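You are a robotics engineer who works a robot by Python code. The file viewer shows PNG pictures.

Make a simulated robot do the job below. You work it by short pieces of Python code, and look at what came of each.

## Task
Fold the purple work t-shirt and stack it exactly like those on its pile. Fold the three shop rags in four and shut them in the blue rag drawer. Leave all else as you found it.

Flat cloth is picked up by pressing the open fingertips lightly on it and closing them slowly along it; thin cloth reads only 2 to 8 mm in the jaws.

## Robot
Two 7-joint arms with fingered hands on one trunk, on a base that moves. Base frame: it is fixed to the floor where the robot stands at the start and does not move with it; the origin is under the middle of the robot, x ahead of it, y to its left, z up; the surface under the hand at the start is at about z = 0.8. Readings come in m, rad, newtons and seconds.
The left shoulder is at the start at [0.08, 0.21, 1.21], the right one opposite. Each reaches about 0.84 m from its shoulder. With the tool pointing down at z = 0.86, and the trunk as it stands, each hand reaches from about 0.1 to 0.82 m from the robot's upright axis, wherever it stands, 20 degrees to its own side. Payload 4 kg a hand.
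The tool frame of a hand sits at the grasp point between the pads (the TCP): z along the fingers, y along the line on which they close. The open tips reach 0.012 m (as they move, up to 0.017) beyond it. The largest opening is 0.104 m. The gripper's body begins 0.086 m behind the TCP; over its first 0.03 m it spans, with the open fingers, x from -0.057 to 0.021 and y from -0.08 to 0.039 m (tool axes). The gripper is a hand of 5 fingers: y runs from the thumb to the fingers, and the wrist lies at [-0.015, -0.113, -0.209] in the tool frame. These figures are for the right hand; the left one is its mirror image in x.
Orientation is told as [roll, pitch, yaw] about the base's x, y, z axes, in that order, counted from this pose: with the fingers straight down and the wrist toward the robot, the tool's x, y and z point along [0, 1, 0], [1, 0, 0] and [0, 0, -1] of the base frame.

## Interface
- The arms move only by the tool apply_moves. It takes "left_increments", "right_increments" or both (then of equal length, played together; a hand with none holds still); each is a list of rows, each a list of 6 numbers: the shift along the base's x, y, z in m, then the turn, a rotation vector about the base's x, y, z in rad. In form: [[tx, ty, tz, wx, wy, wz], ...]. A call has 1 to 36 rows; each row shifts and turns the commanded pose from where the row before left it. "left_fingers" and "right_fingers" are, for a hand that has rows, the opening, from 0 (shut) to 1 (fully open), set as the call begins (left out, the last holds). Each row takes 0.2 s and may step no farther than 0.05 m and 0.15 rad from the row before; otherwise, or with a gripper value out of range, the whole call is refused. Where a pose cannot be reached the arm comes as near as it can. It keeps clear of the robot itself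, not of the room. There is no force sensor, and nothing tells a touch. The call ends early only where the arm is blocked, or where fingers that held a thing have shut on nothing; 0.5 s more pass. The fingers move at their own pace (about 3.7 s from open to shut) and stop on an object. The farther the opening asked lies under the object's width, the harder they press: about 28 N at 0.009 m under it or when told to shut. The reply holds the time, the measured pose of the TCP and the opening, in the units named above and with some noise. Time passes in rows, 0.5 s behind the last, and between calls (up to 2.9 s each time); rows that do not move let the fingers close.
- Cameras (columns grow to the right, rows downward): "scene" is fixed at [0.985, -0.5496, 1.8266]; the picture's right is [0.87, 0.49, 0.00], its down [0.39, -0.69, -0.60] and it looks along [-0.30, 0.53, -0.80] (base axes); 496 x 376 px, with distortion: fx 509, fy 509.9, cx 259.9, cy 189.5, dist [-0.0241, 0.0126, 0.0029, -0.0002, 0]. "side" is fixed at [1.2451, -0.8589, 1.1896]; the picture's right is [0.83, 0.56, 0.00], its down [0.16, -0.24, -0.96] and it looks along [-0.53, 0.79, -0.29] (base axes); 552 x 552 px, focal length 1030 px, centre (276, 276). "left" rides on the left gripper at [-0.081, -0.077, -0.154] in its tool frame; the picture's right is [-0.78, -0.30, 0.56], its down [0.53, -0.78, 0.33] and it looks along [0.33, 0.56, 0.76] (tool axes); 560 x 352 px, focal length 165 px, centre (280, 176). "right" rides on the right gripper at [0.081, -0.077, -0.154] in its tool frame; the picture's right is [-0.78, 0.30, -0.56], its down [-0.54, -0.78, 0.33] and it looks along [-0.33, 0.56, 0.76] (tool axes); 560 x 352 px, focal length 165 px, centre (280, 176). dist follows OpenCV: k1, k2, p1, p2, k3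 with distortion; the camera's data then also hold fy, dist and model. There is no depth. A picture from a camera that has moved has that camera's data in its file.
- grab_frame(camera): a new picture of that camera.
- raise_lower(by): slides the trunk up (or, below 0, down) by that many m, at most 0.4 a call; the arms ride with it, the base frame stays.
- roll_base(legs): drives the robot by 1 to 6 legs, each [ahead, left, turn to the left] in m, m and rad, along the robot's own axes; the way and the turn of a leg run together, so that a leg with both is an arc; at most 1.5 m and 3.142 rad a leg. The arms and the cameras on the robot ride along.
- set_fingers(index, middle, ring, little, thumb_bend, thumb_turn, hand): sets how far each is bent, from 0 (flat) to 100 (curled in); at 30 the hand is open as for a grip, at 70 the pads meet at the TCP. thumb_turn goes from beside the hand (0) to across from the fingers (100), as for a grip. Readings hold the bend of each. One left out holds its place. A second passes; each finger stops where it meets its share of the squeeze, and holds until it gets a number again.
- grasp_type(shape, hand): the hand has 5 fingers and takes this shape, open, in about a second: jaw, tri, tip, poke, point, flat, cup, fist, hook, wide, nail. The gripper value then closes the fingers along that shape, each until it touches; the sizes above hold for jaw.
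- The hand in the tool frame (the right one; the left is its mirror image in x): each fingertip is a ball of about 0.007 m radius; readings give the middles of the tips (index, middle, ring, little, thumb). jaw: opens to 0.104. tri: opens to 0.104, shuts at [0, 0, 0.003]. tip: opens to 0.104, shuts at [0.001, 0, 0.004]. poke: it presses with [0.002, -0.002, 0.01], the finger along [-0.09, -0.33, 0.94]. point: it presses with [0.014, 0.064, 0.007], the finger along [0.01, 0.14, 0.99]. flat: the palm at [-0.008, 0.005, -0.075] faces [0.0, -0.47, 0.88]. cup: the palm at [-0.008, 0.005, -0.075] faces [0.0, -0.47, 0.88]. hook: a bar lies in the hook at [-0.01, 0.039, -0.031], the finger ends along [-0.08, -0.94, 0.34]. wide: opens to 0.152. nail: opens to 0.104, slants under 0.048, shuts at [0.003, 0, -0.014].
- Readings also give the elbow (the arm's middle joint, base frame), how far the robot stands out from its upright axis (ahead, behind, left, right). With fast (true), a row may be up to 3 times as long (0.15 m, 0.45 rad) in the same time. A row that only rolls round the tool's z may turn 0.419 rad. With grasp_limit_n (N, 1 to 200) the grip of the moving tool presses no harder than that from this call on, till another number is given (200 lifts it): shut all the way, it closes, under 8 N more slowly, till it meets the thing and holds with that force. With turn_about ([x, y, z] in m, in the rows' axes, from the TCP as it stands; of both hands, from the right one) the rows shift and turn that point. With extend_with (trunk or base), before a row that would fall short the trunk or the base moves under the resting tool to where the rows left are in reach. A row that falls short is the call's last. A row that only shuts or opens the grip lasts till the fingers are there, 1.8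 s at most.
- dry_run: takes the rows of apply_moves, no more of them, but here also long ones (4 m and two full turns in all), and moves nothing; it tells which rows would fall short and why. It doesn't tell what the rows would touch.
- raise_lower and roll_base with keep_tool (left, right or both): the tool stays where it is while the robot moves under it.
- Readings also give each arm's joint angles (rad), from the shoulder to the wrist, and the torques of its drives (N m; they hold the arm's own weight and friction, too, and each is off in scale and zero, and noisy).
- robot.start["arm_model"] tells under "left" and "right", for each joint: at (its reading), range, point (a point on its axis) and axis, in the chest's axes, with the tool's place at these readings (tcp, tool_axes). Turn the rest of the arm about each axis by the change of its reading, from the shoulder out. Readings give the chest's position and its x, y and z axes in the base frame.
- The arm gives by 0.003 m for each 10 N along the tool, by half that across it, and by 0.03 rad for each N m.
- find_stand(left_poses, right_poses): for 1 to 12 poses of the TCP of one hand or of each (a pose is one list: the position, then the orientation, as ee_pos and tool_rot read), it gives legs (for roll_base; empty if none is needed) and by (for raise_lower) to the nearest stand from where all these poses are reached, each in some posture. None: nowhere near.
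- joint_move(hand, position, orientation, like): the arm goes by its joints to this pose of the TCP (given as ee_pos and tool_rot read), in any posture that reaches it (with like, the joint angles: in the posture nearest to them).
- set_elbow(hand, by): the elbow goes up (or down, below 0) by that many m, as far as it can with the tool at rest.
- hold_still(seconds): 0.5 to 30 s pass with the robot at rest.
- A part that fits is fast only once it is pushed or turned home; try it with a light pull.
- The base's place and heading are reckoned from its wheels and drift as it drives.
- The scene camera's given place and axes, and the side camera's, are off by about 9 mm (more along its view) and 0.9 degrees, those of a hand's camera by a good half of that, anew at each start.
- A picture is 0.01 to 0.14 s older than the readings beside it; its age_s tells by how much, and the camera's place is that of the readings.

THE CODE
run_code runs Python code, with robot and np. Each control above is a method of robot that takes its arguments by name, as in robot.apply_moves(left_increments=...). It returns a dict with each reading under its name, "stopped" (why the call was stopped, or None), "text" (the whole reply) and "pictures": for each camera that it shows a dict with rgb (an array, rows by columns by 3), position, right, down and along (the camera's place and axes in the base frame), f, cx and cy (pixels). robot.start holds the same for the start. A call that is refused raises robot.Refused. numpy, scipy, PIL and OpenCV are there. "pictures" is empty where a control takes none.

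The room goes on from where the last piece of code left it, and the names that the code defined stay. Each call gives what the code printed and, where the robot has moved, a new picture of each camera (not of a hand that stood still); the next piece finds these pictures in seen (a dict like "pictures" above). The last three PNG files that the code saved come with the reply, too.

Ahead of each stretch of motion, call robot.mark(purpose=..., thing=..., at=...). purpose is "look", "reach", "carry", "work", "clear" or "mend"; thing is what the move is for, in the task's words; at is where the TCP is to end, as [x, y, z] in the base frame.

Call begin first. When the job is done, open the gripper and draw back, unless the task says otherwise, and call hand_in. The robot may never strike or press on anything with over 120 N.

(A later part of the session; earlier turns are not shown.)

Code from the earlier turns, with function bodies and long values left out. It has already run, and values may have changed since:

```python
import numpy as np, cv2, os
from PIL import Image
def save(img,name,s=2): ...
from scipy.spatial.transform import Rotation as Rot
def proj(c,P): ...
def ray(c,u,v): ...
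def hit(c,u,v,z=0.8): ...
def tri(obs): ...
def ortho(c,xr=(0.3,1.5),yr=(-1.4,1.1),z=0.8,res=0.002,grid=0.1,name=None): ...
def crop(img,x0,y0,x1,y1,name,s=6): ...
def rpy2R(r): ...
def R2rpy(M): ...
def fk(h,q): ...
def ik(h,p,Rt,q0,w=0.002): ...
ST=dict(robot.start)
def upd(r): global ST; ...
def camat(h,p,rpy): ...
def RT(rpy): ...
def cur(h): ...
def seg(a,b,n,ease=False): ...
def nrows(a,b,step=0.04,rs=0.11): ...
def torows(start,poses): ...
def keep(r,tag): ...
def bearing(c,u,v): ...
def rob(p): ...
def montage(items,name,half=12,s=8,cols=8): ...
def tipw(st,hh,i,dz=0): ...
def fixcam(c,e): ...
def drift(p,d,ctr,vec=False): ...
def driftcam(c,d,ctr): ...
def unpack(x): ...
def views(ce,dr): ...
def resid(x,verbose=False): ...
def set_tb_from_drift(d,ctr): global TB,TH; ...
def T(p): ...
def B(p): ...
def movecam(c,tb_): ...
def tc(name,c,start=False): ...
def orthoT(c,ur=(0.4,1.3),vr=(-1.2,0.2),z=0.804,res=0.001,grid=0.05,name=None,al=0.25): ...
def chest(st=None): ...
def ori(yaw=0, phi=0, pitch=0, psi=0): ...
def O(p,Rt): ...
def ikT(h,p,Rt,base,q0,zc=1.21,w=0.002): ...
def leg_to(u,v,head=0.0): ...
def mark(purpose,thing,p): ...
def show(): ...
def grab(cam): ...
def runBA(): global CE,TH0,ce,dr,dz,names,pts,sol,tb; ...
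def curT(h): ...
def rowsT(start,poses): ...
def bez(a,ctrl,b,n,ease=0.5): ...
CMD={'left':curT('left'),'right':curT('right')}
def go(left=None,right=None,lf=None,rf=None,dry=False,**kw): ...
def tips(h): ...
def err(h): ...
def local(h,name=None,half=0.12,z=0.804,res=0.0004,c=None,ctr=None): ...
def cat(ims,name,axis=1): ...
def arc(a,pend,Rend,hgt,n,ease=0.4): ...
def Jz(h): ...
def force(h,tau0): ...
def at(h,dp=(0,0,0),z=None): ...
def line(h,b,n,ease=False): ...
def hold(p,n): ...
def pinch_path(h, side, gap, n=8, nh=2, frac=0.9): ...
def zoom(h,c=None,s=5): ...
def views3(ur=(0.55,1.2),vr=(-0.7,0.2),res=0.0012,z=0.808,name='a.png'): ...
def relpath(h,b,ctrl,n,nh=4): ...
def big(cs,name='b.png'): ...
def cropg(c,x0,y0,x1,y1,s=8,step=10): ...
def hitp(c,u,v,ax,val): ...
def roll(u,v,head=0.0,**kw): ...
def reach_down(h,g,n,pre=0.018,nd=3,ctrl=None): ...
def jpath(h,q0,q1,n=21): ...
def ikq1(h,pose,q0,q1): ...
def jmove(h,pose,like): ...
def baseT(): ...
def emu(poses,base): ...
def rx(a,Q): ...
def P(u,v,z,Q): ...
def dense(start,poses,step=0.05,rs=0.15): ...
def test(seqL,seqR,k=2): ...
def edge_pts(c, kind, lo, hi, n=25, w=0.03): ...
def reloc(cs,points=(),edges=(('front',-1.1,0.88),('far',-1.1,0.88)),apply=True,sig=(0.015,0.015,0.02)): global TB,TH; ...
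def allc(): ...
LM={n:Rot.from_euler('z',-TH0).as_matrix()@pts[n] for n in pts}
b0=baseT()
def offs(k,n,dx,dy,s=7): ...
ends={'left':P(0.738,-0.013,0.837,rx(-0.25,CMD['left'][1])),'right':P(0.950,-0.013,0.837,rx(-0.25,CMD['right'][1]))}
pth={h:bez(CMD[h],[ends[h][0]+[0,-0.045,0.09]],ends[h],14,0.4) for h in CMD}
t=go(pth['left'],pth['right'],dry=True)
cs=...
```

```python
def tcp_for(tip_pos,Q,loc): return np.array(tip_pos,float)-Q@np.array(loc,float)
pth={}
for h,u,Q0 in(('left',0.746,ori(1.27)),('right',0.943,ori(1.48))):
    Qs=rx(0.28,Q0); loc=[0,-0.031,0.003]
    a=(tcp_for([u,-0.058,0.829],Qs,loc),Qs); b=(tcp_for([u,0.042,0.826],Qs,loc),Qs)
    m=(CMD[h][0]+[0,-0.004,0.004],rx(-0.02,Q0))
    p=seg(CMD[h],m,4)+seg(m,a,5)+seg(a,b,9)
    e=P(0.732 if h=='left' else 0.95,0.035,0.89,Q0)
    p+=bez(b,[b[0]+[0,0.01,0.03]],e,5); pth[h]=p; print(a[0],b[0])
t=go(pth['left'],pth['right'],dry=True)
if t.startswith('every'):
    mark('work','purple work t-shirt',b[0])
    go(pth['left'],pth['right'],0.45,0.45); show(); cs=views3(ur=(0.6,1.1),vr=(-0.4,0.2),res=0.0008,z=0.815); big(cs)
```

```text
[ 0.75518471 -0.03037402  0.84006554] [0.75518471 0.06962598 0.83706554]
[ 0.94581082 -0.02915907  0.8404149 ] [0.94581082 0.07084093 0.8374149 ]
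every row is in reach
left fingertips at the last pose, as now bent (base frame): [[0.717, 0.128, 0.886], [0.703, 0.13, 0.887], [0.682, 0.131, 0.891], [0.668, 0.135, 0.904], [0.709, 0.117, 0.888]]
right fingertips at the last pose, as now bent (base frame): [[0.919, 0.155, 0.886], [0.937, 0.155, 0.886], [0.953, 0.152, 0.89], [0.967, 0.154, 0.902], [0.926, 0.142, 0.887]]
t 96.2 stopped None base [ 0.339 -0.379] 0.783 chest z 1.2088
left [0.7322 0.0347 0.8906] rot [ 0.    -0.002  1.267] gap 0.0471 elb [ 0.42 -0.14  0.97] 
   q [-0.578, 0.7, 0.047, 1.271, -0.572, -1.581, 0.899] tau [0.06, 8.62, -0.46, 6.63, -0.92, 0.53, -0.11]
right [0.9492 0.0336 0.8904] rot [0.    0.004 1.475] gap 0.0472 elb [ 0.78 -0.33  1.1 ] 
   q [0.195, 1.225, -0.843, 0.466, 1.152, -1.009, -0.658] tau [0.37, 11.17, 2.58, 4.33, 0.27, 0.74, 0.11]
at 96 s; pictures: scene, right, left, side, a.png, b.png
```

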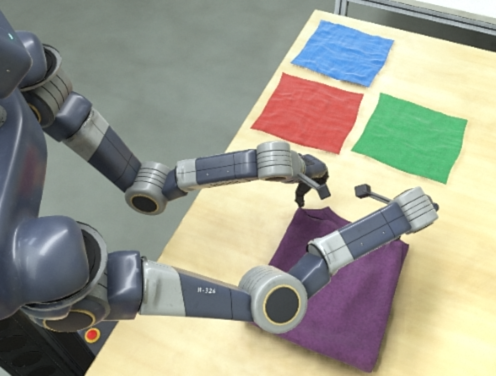

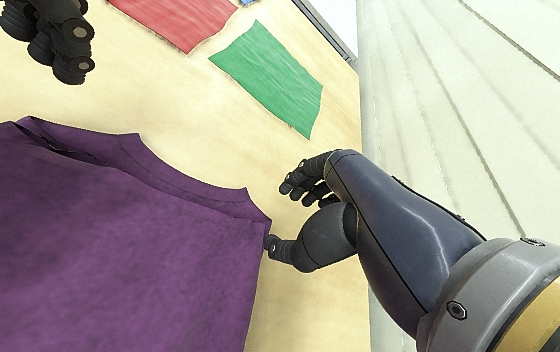

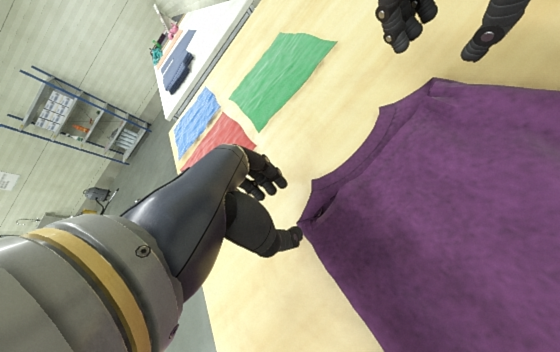

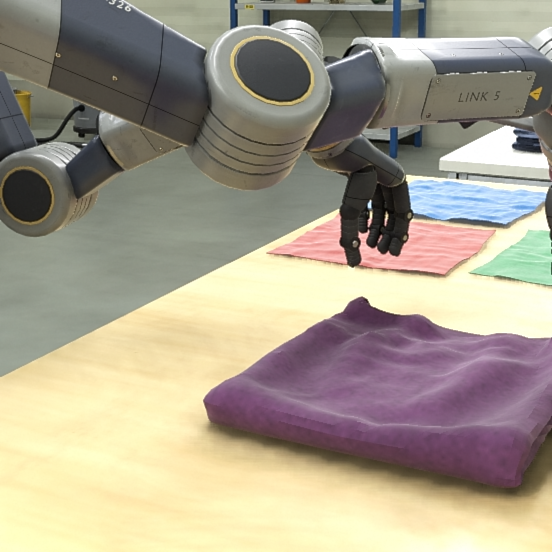

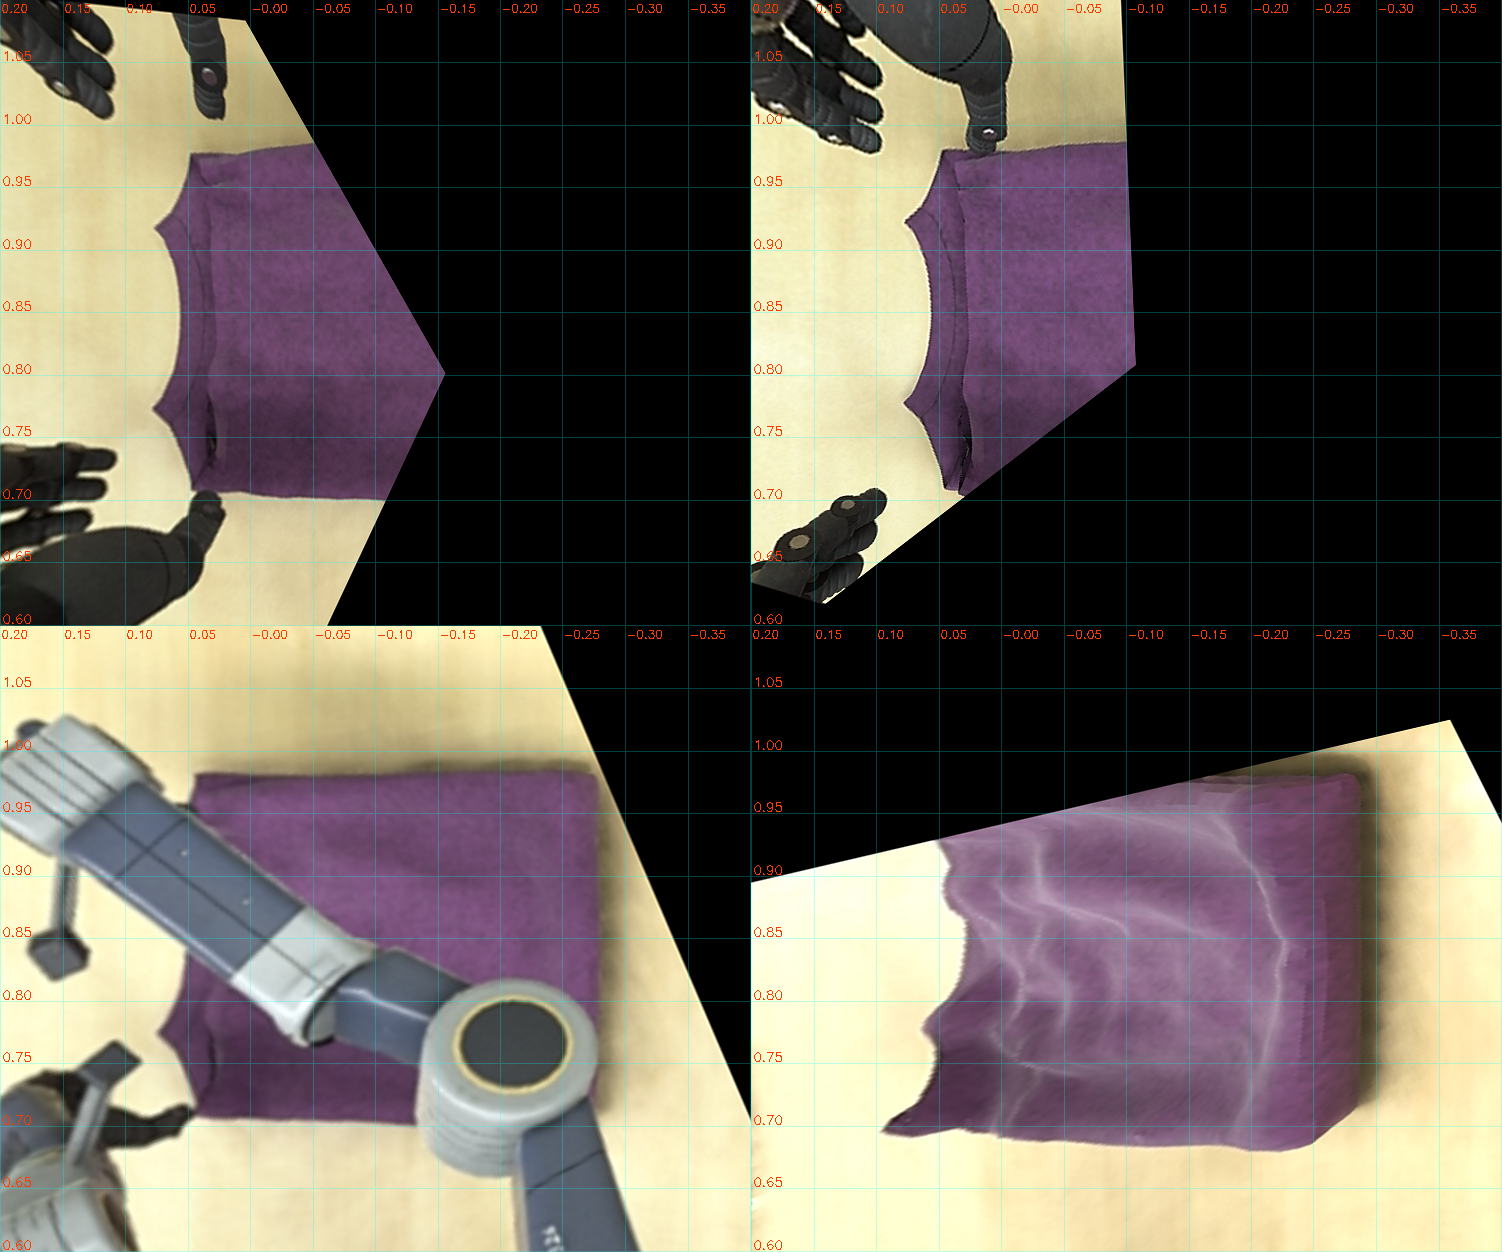

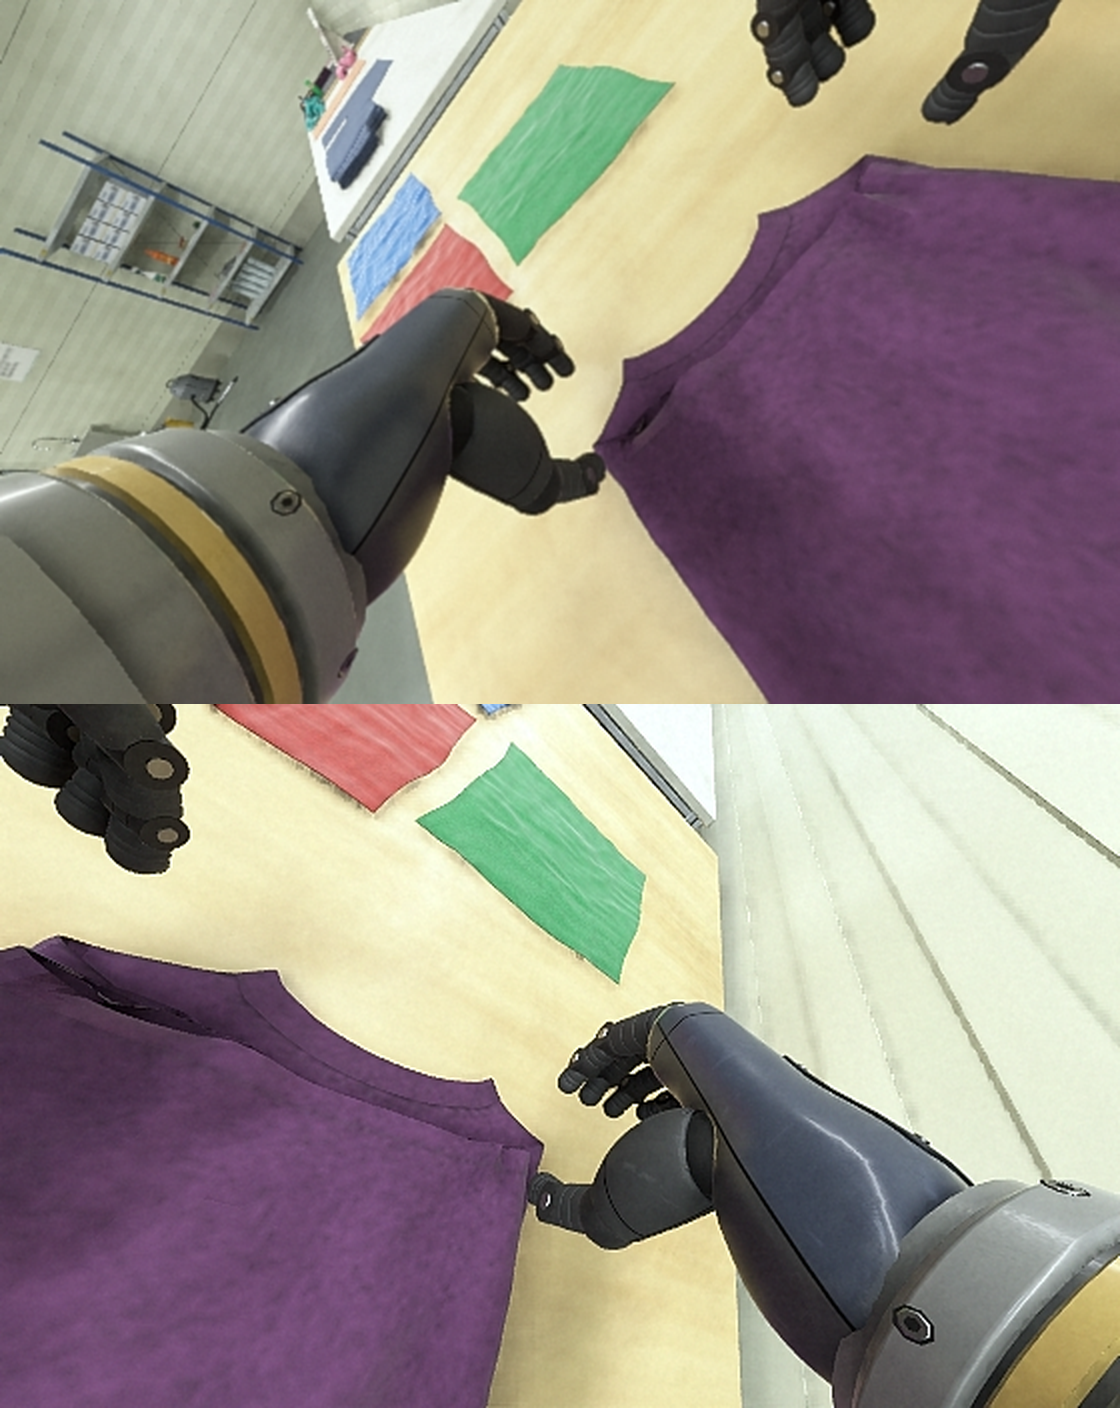

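```python
Q0={'left':ori(1.30),'right':ori(1.50)}; HD=0.1065
def pair(c,psi,tilt,hd=None):
    hd=HD if hd is None else hd; n=np.array([-np.sin(psi),np.cos(psi),0]); Rz=Rot.from_euler('z',psi-np.pi/2).as_matrix()
    return {h:(np.array(c,float)+s*hd*n,Rz@rx(tilt,Q0[h])) for h,s in(('left',1),('right',-1))}
b0=baseT()
for bf,tl in [((0.21,-0.67,0.02),0.55),((0.21,-0.72,0.02),0.55),((0.18,-0.72,0.02),0.65)]:
    rel=Rot.from_euler('z',-bf[2]).as_matrix()@np.array([0.90-bf[0],-0.835-bf[1],0]); c1=Rot.from_euler('z',b0[2]).as_matrix()@rel+[b0[0],b0[1],1.155]
    s1=[pair([0.8415,0.012,0.818],np.pi/2,-0.11),pair([0.86,0.0,0.98],1.35,0.2),pair(c1,b0[2],tl)]
    s2=[pair([0.9,-0.835,1.125],0.02,tl),pair([0.79,-0.837,1.03],0.02,0.6),pair([0.635,-0.84,0.885],0.02,0.7),pair([0.68,-0.84,0.89],0.02,0),pair([0.54,-0.84,0.885],0.02,0)]
    sq={h:[s[h] for s in s1]+emu([s[h] for s in s2],bf) for h in CMD}
    print(bf,c1.round(3),test(sq['left'],sq['right'],3))
cat([local('left',z=0.815),local('right',z=0.815)],'a.png')
```

```text
(0.21, -0.67, 0.02) [ 0.951 -0.021  1.155] every row is in reach
(0.21, -0.72, 0.02) [0.917 0.015 1.155] every row is in reach
(0.18, -0.72, 0.02) [0.938 0.036 1.155] every row is in reach
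at 96 s; pictures: scene, side, a.png
```

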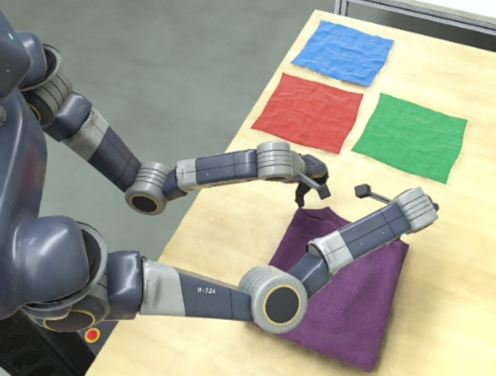

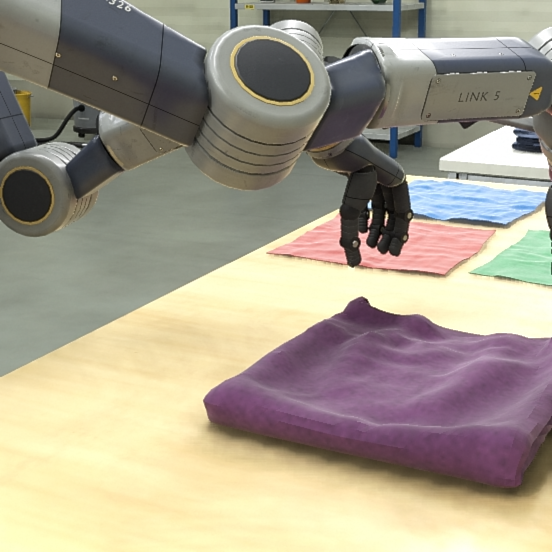

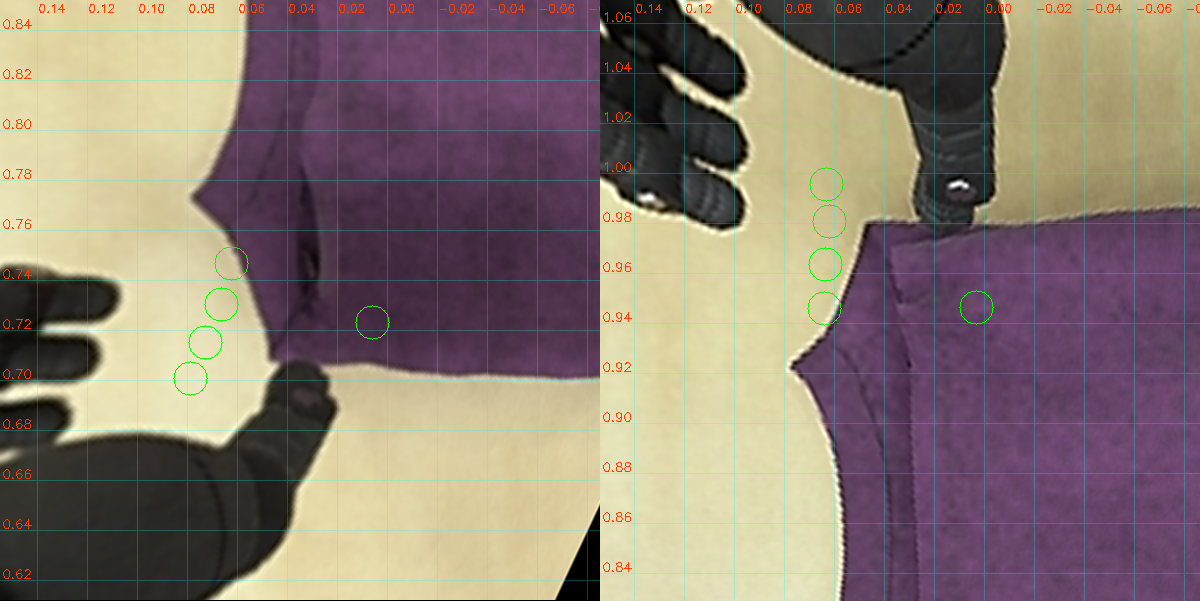

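```python
HD=0.1045
g=pair([0.8415,0.015,0.8135],np.pi/2,-0.11)
mark('reach','purple work t-shirt',g['left'][0])
go(reach_down('left',g['left'],4,pre=0.028,nd=4,ctrl=[]),reach_down('right',g['right'],4,pre=0.028,nd=4,ctrl=[]))
for h in CMD: print(h,err(h)[0],tips(h).round(4).tolist())
z0=[zoom('left'),zoom('right')]
def pinch_path(h,side,gap,n=8,nh=2,frac=0.9,dz=0.0,lead=0.002):
    p,Q=CMD[h]; y=Q[:,1].copy(); y[2]=0; y/=np.linalg.norm(y)
    tot=gap/2*frac; m=max(1,int(round(gap/0.0056))); out=[]
    for i in range(1,n+nh+1):
        s=min(1,i/m+lead/tot); out.append((p+side*y*tot*s+[0,0,dz*s],Q))
    return out
mark('work','purple work t-shirt',g['left'][0]+[0,-0.02,0])
go(pinch_path('left',-1,0.044,n=8,nh=3,dz=0.002),pinch_path('right',-1,0.044,n=8,nh=3,dz=0.002),0,0); show()
print(ST['left_fingertips'],ST['right_fingertips'],ST['left_bend'],ST['right_bend'])
cat([cat(z0,None),cat([zoom('left'),zoom('right')],None)],'a.png',0); cs=allc(); big(cs)
```

```text
left [-0.1 -0.9  3.2] [[0.7507, 0.0412, 0.8097], [0.734, 0.0453, 0.8108], [0.7185, 0.0508, 0.8116], [0.7039, 0.058, 0.8241], [0.7287, -0.0154, 0.817]]
right [-1.1  0.1  2.8] [[0.9411, 0.0447, 0.8092], [0.9585, 0.0448, 0.8088], [0.9757, 0.0438, 0.8142], [0.9905, 0.0465, 0.8253], [0.9425, -0.0158, 0.8165]]
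t 101.0 stopped None base [ 0.339 -0.379] 0.783 chest z 1.2088
left [ 0.7325 -0.0046  0.8182] rot [-0.031  0.101  1.295] gap 0.0 elb [ 0.4  -0.15  0.95] 
   q [-0.632, 0.623, 0.079, 1.168, -0.508, -1.491, 1.051] tau [0.0, 6.24, -0.1, 4.81, -0.63, 0.04, -0.06]
right [ 0.9431 -0.0053  0.818 ] rot [-0.009  0.106  1.496] gap 0.0 elb [ 0.77 -0.34  1.07] 
   q [0.204, 1.126, -0.852, 0.433, 1.098, -0.99, -0.723] tau [0.15, 9.85, 1.63, 3.17, 0.06, 0.7, 0.05]
[[-0.0015, 0.0053, 0.0048], [0.011, 0.0036, 0.0044], [0.0275, -0.0003, -0.0001], [0.0433, 0.0021, -0.0121], [-0.0003, -0.0134, 0.0029]] [[0.0069, 0.0055, 0.0049], [-0.0095, 0.0045, 0.0058], [-0.027, 0.0004, 0.0005], [-0.0431, 0.0017, -0.0124], [0.0012, -0.0139, 0.0044]] [69.0, 71.0, 72.0, 72.0, 66.0, 100.0] [69.0, 70.0, 72.0, 72.0, 67.0, 100.0]
at 102 s; pictures: scene, right, left, side, a.png, b.png
```

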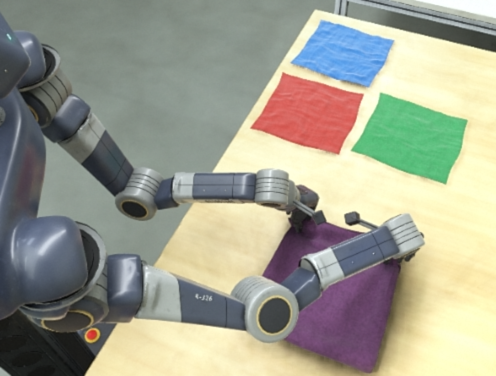

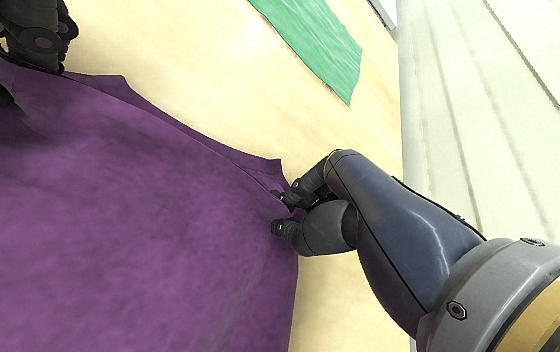

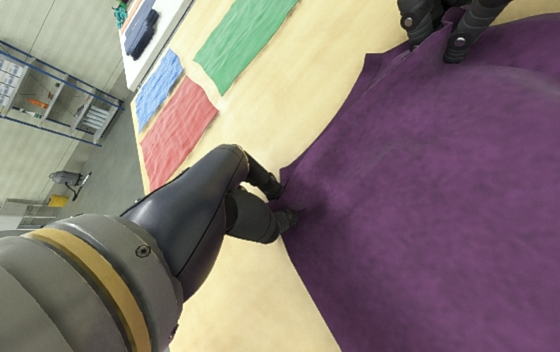

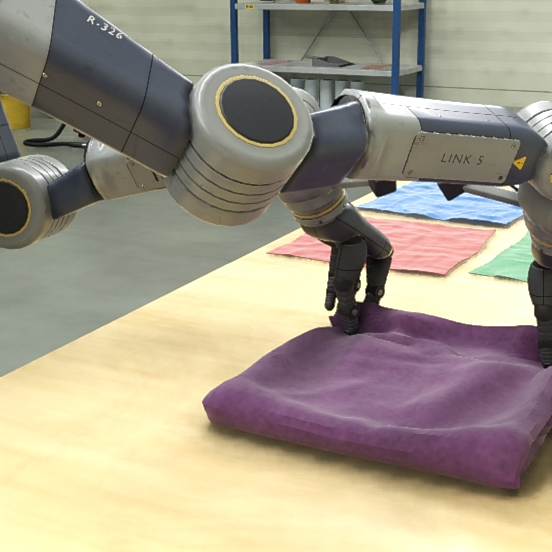

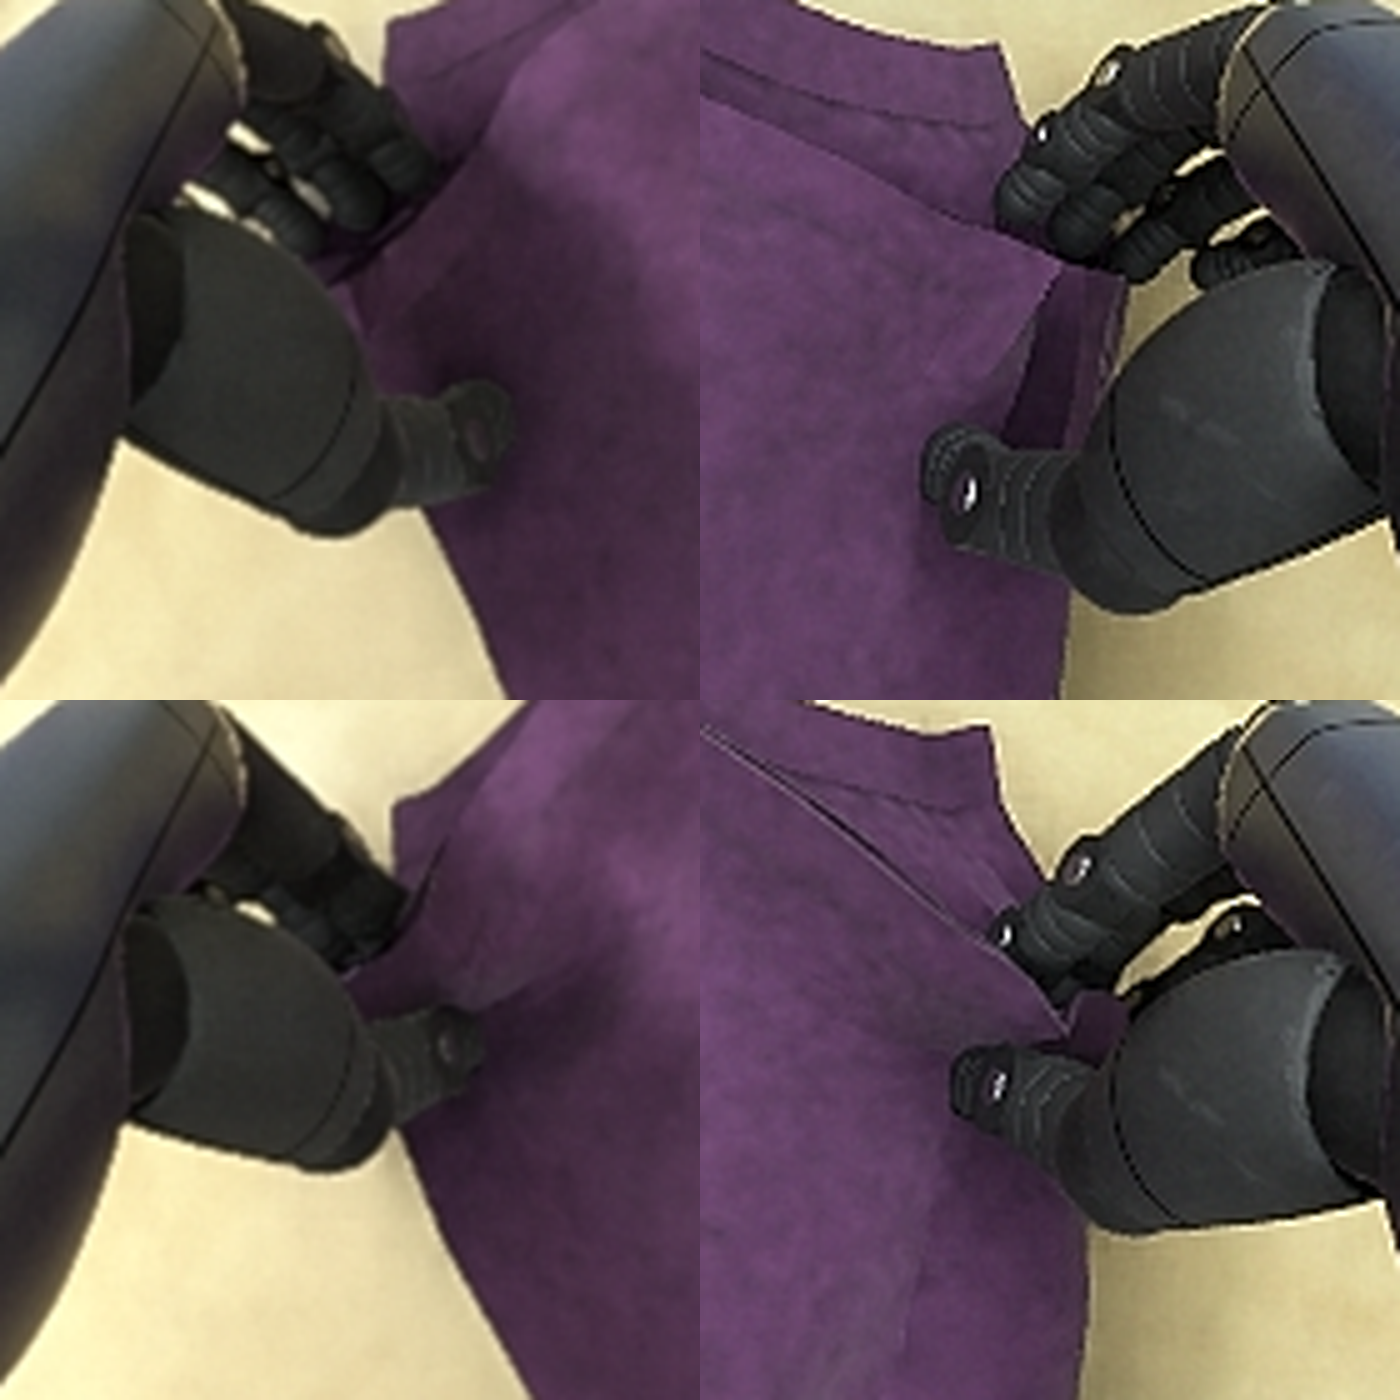

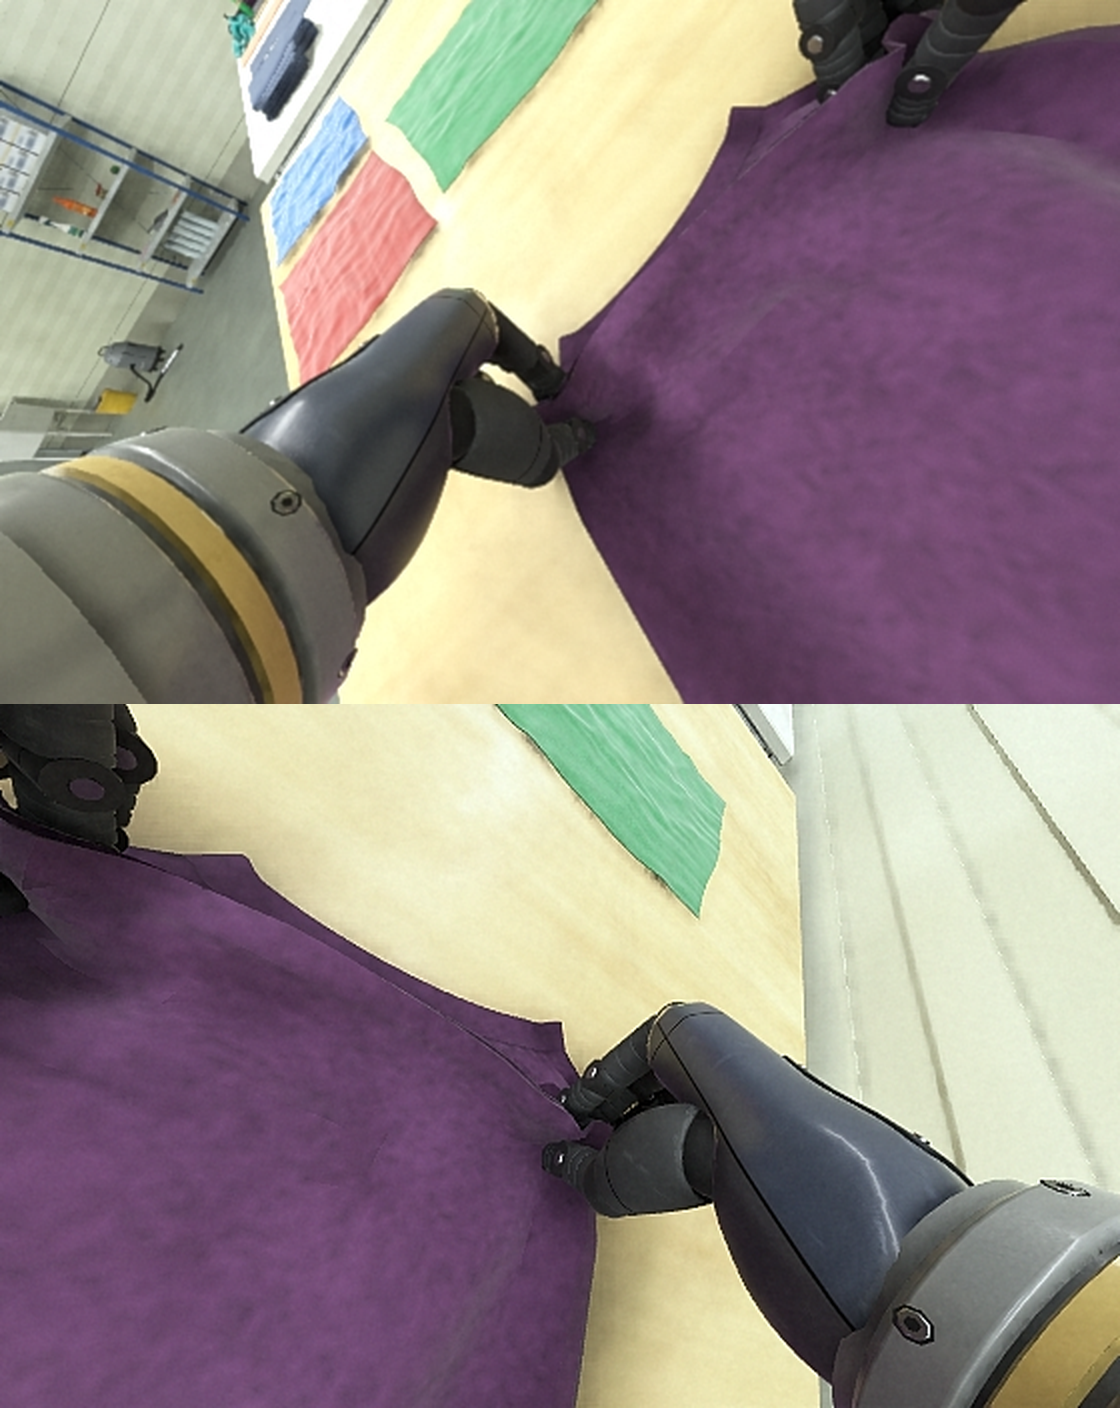

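```python
HD=0.1065; c0=(CMD['left'][0]+CMD['right'][0])/2; print(c0,np.linalg.norm(CMD['left'][0]-CMD['right'][0])/2)
b0=baseT(); BF=(0.21,-0.68,0.02)
rel=Rot.from_euler('z',-BF[2]).as_matrix()@np.array([0.90-BF[0],-0.835-BF[1],0]); c1=Rot.from_euler('z',b0[2]).as_matrix()@rel+[b0[0],b0[1],1.16]
N=22; cp_=bez((c0,np.eye(3)),[c0+[0,-0.06,0.2]],(c1,np.eye(3)),N,0.4); lift=[]
for i,(c,_) in enumerate(cp_):
    s=(c[2]-c0[2])/(c1[2]-c0[2]); w=np.clip((s-0.3)/0.7,0,1); w=0.5*w+0.5*(3*w*w-2*w**3)
    lift.append(pair(c,np.pi/2+(b0[2]-np.pi/2)*w,-0.11+0.66*s))
pl=[x['left'] for x in lift]; pr=[x['right'] for x in lift]
t=go(pl,pr,dry=True)
if t.startswith('every'):
    mark('carry','purple work t-shirt',pl[-1][0])
    go(pl[:8],pr[:8]); show(); cs=allc(); big(cs)
```

```text
[ 0.83813229 -0.00440996  0.8155    ] 0.10645918672431455
every row is in reach
left fingertips at the last pose, as now bent (base frame): [[0.852, 0.168, 1.158], [0.844, 0.176, 1.159], [0.826, 0.189, 1.164], [0.814, 0.197, 1.178], [0.836, 0.161, 1.151]]
right fingertips at the last pose, as now bent (base frame): [[1.009, 0.044, 1.159], [1.022, 0.029, 1.158], [1.028, 0.016, 1.159], [1.038, 0.002, 1.17], [1.002, 0.027, 1.15]]
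t 104.5 stopped None base [ 0.339 -0.379] 0.783 chest z 1.2093
left [ 0.7427 -0.0285  0.9386] rot [ 0.033 -0.12   1.262] gap 0.0 elb [ 0.43 -0.16  0.98] 
   q [-0.714, 0.745, -0.052, 1.316, -0.703, -1.737, 0.986] tau [0.26, 7.96, -0.21, 6.05, -1.21, 0.57, -0.07]
right [ 0.9543 -0.0369  0.9375] rot [ 0.005 -0.124  1.461] gap 0.0 elb [ 0.79 -0.42  1.05] 
   q [0.513, 1.061, -0.819, 0.981, 1.108, -1.129, -0.564] tau [-0.13, 10.49, 4.59, 4.07, 0.35, 1.04, 0.07]
at 105 s; pictures: scene, right, left, side, b.png
```

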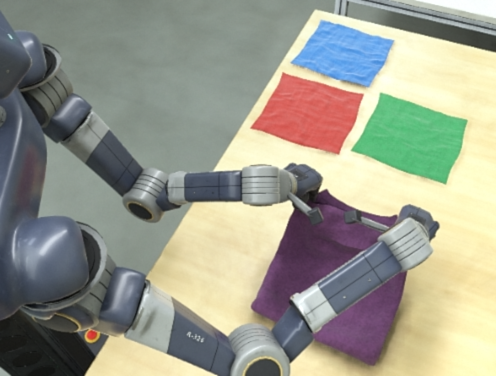

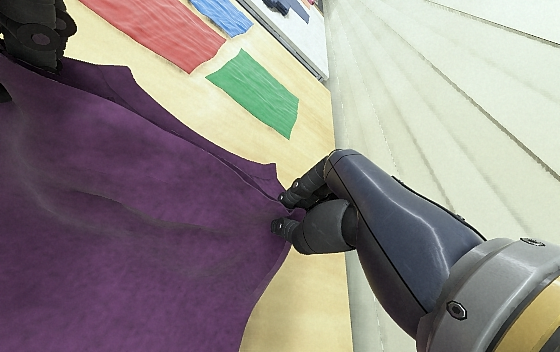

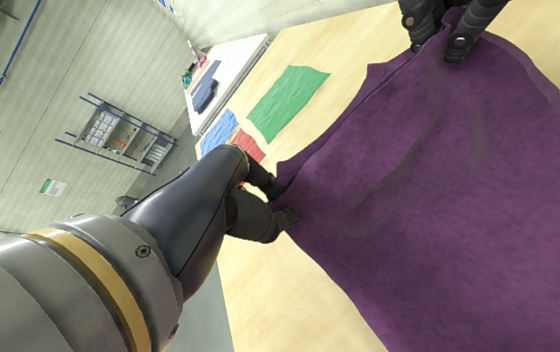

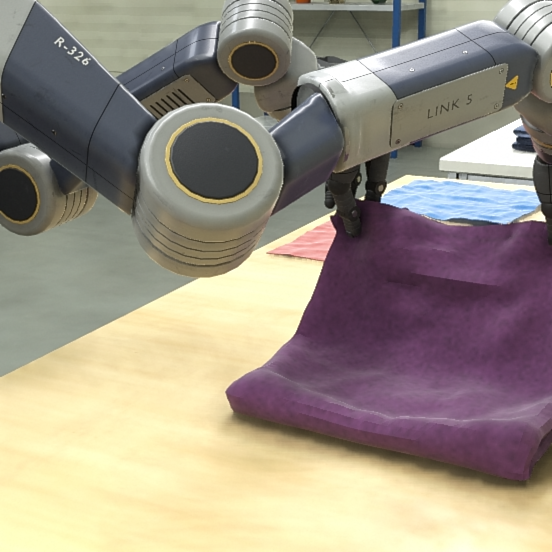

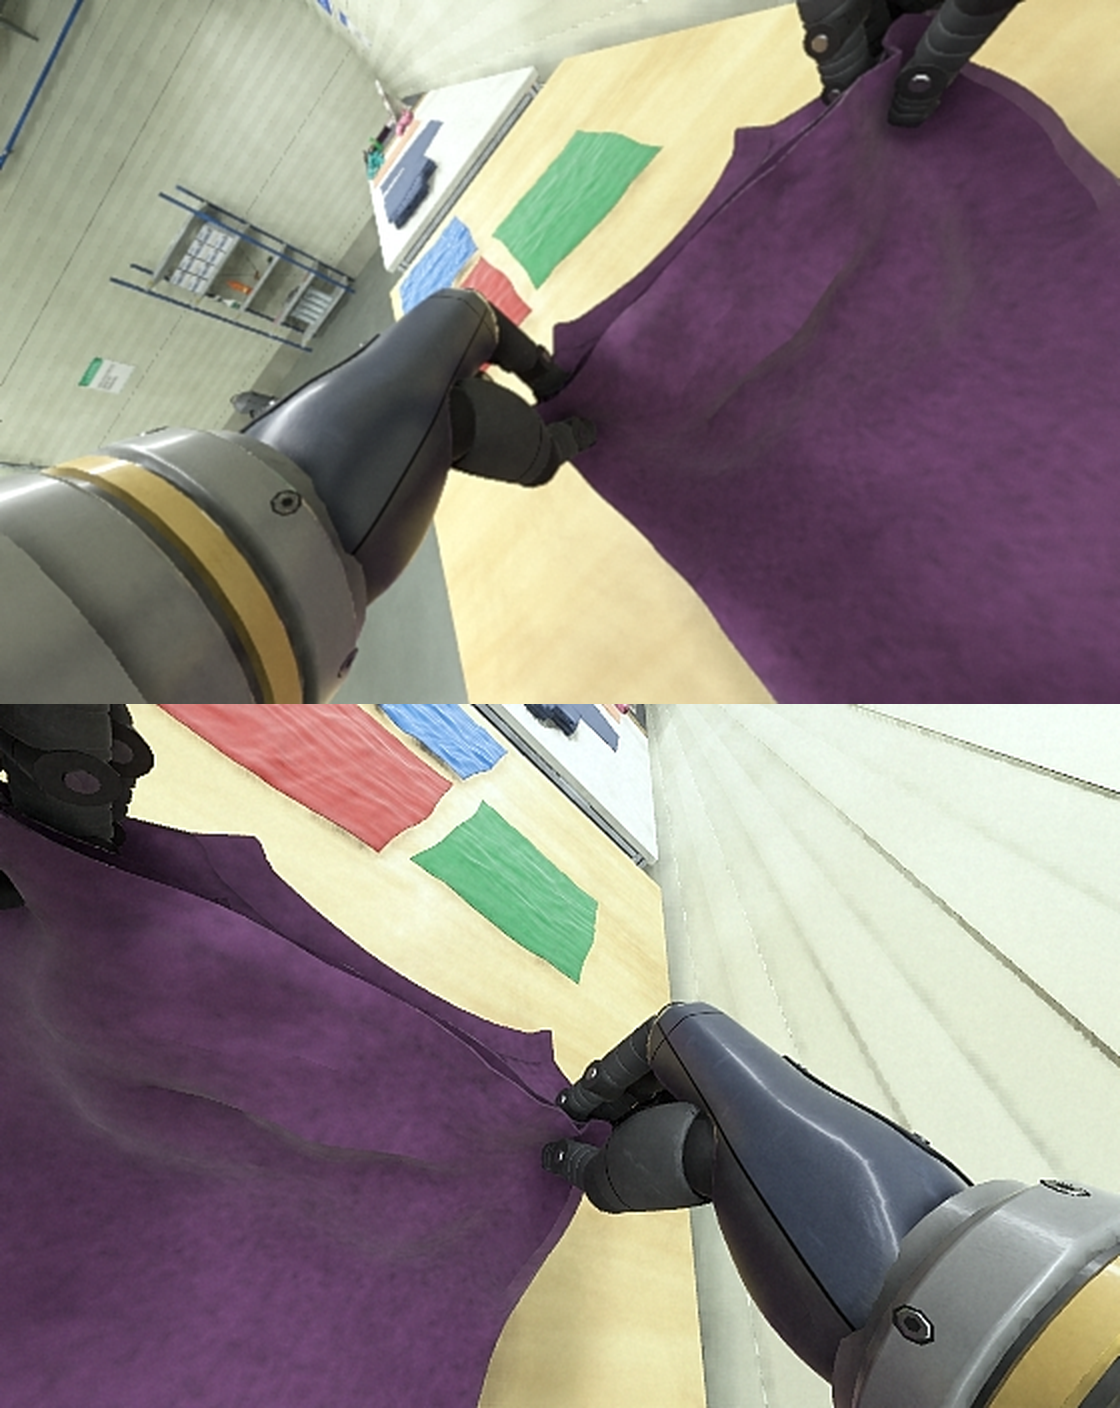

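```python
go(pl[8:],pr[8:]); show(); cs=allc(); big(cs)
cat([np.array(Image.fromarray(cs['scene']['rgb']).resize((992,752),Image.LANCZOS)),np.array(Image.fromarray(cs['side']['rgb']).resize((752,752),Image.LANCZOS))],'a.png')
```

```text
t 109.1 stopped None base [ 0.339 -0.379] 0.783 chest z 1.209
left [0.8699 0.0606 1.1606] rot [ 0.162 -0.529  0.468] gap 0.0 elb [ 0.49 -0.09  1.06] 
   q [-0.454, 1.129, -0.098, 1.213, -0.278, -1.208, 0.157] tau [0.7, 10.14, 0.56, 6.39, -0.41, 1.51, -0.12]
right [ 1.0182 -0.0901  1.1594] rot [ 0.04  -0.546  0.702] gap 0.0 elb [ 0.81 -0.45  1.07] 
   q [0.642, 1.143, -0.705, 1.515, 0.454, -1.185, 0.4] tau [0.22, 9.21, 4.7, 3.24, -0.37, 1.32, 0.11]
at 109 s; pictures: scene, right, left, side, b.png, a.png
```

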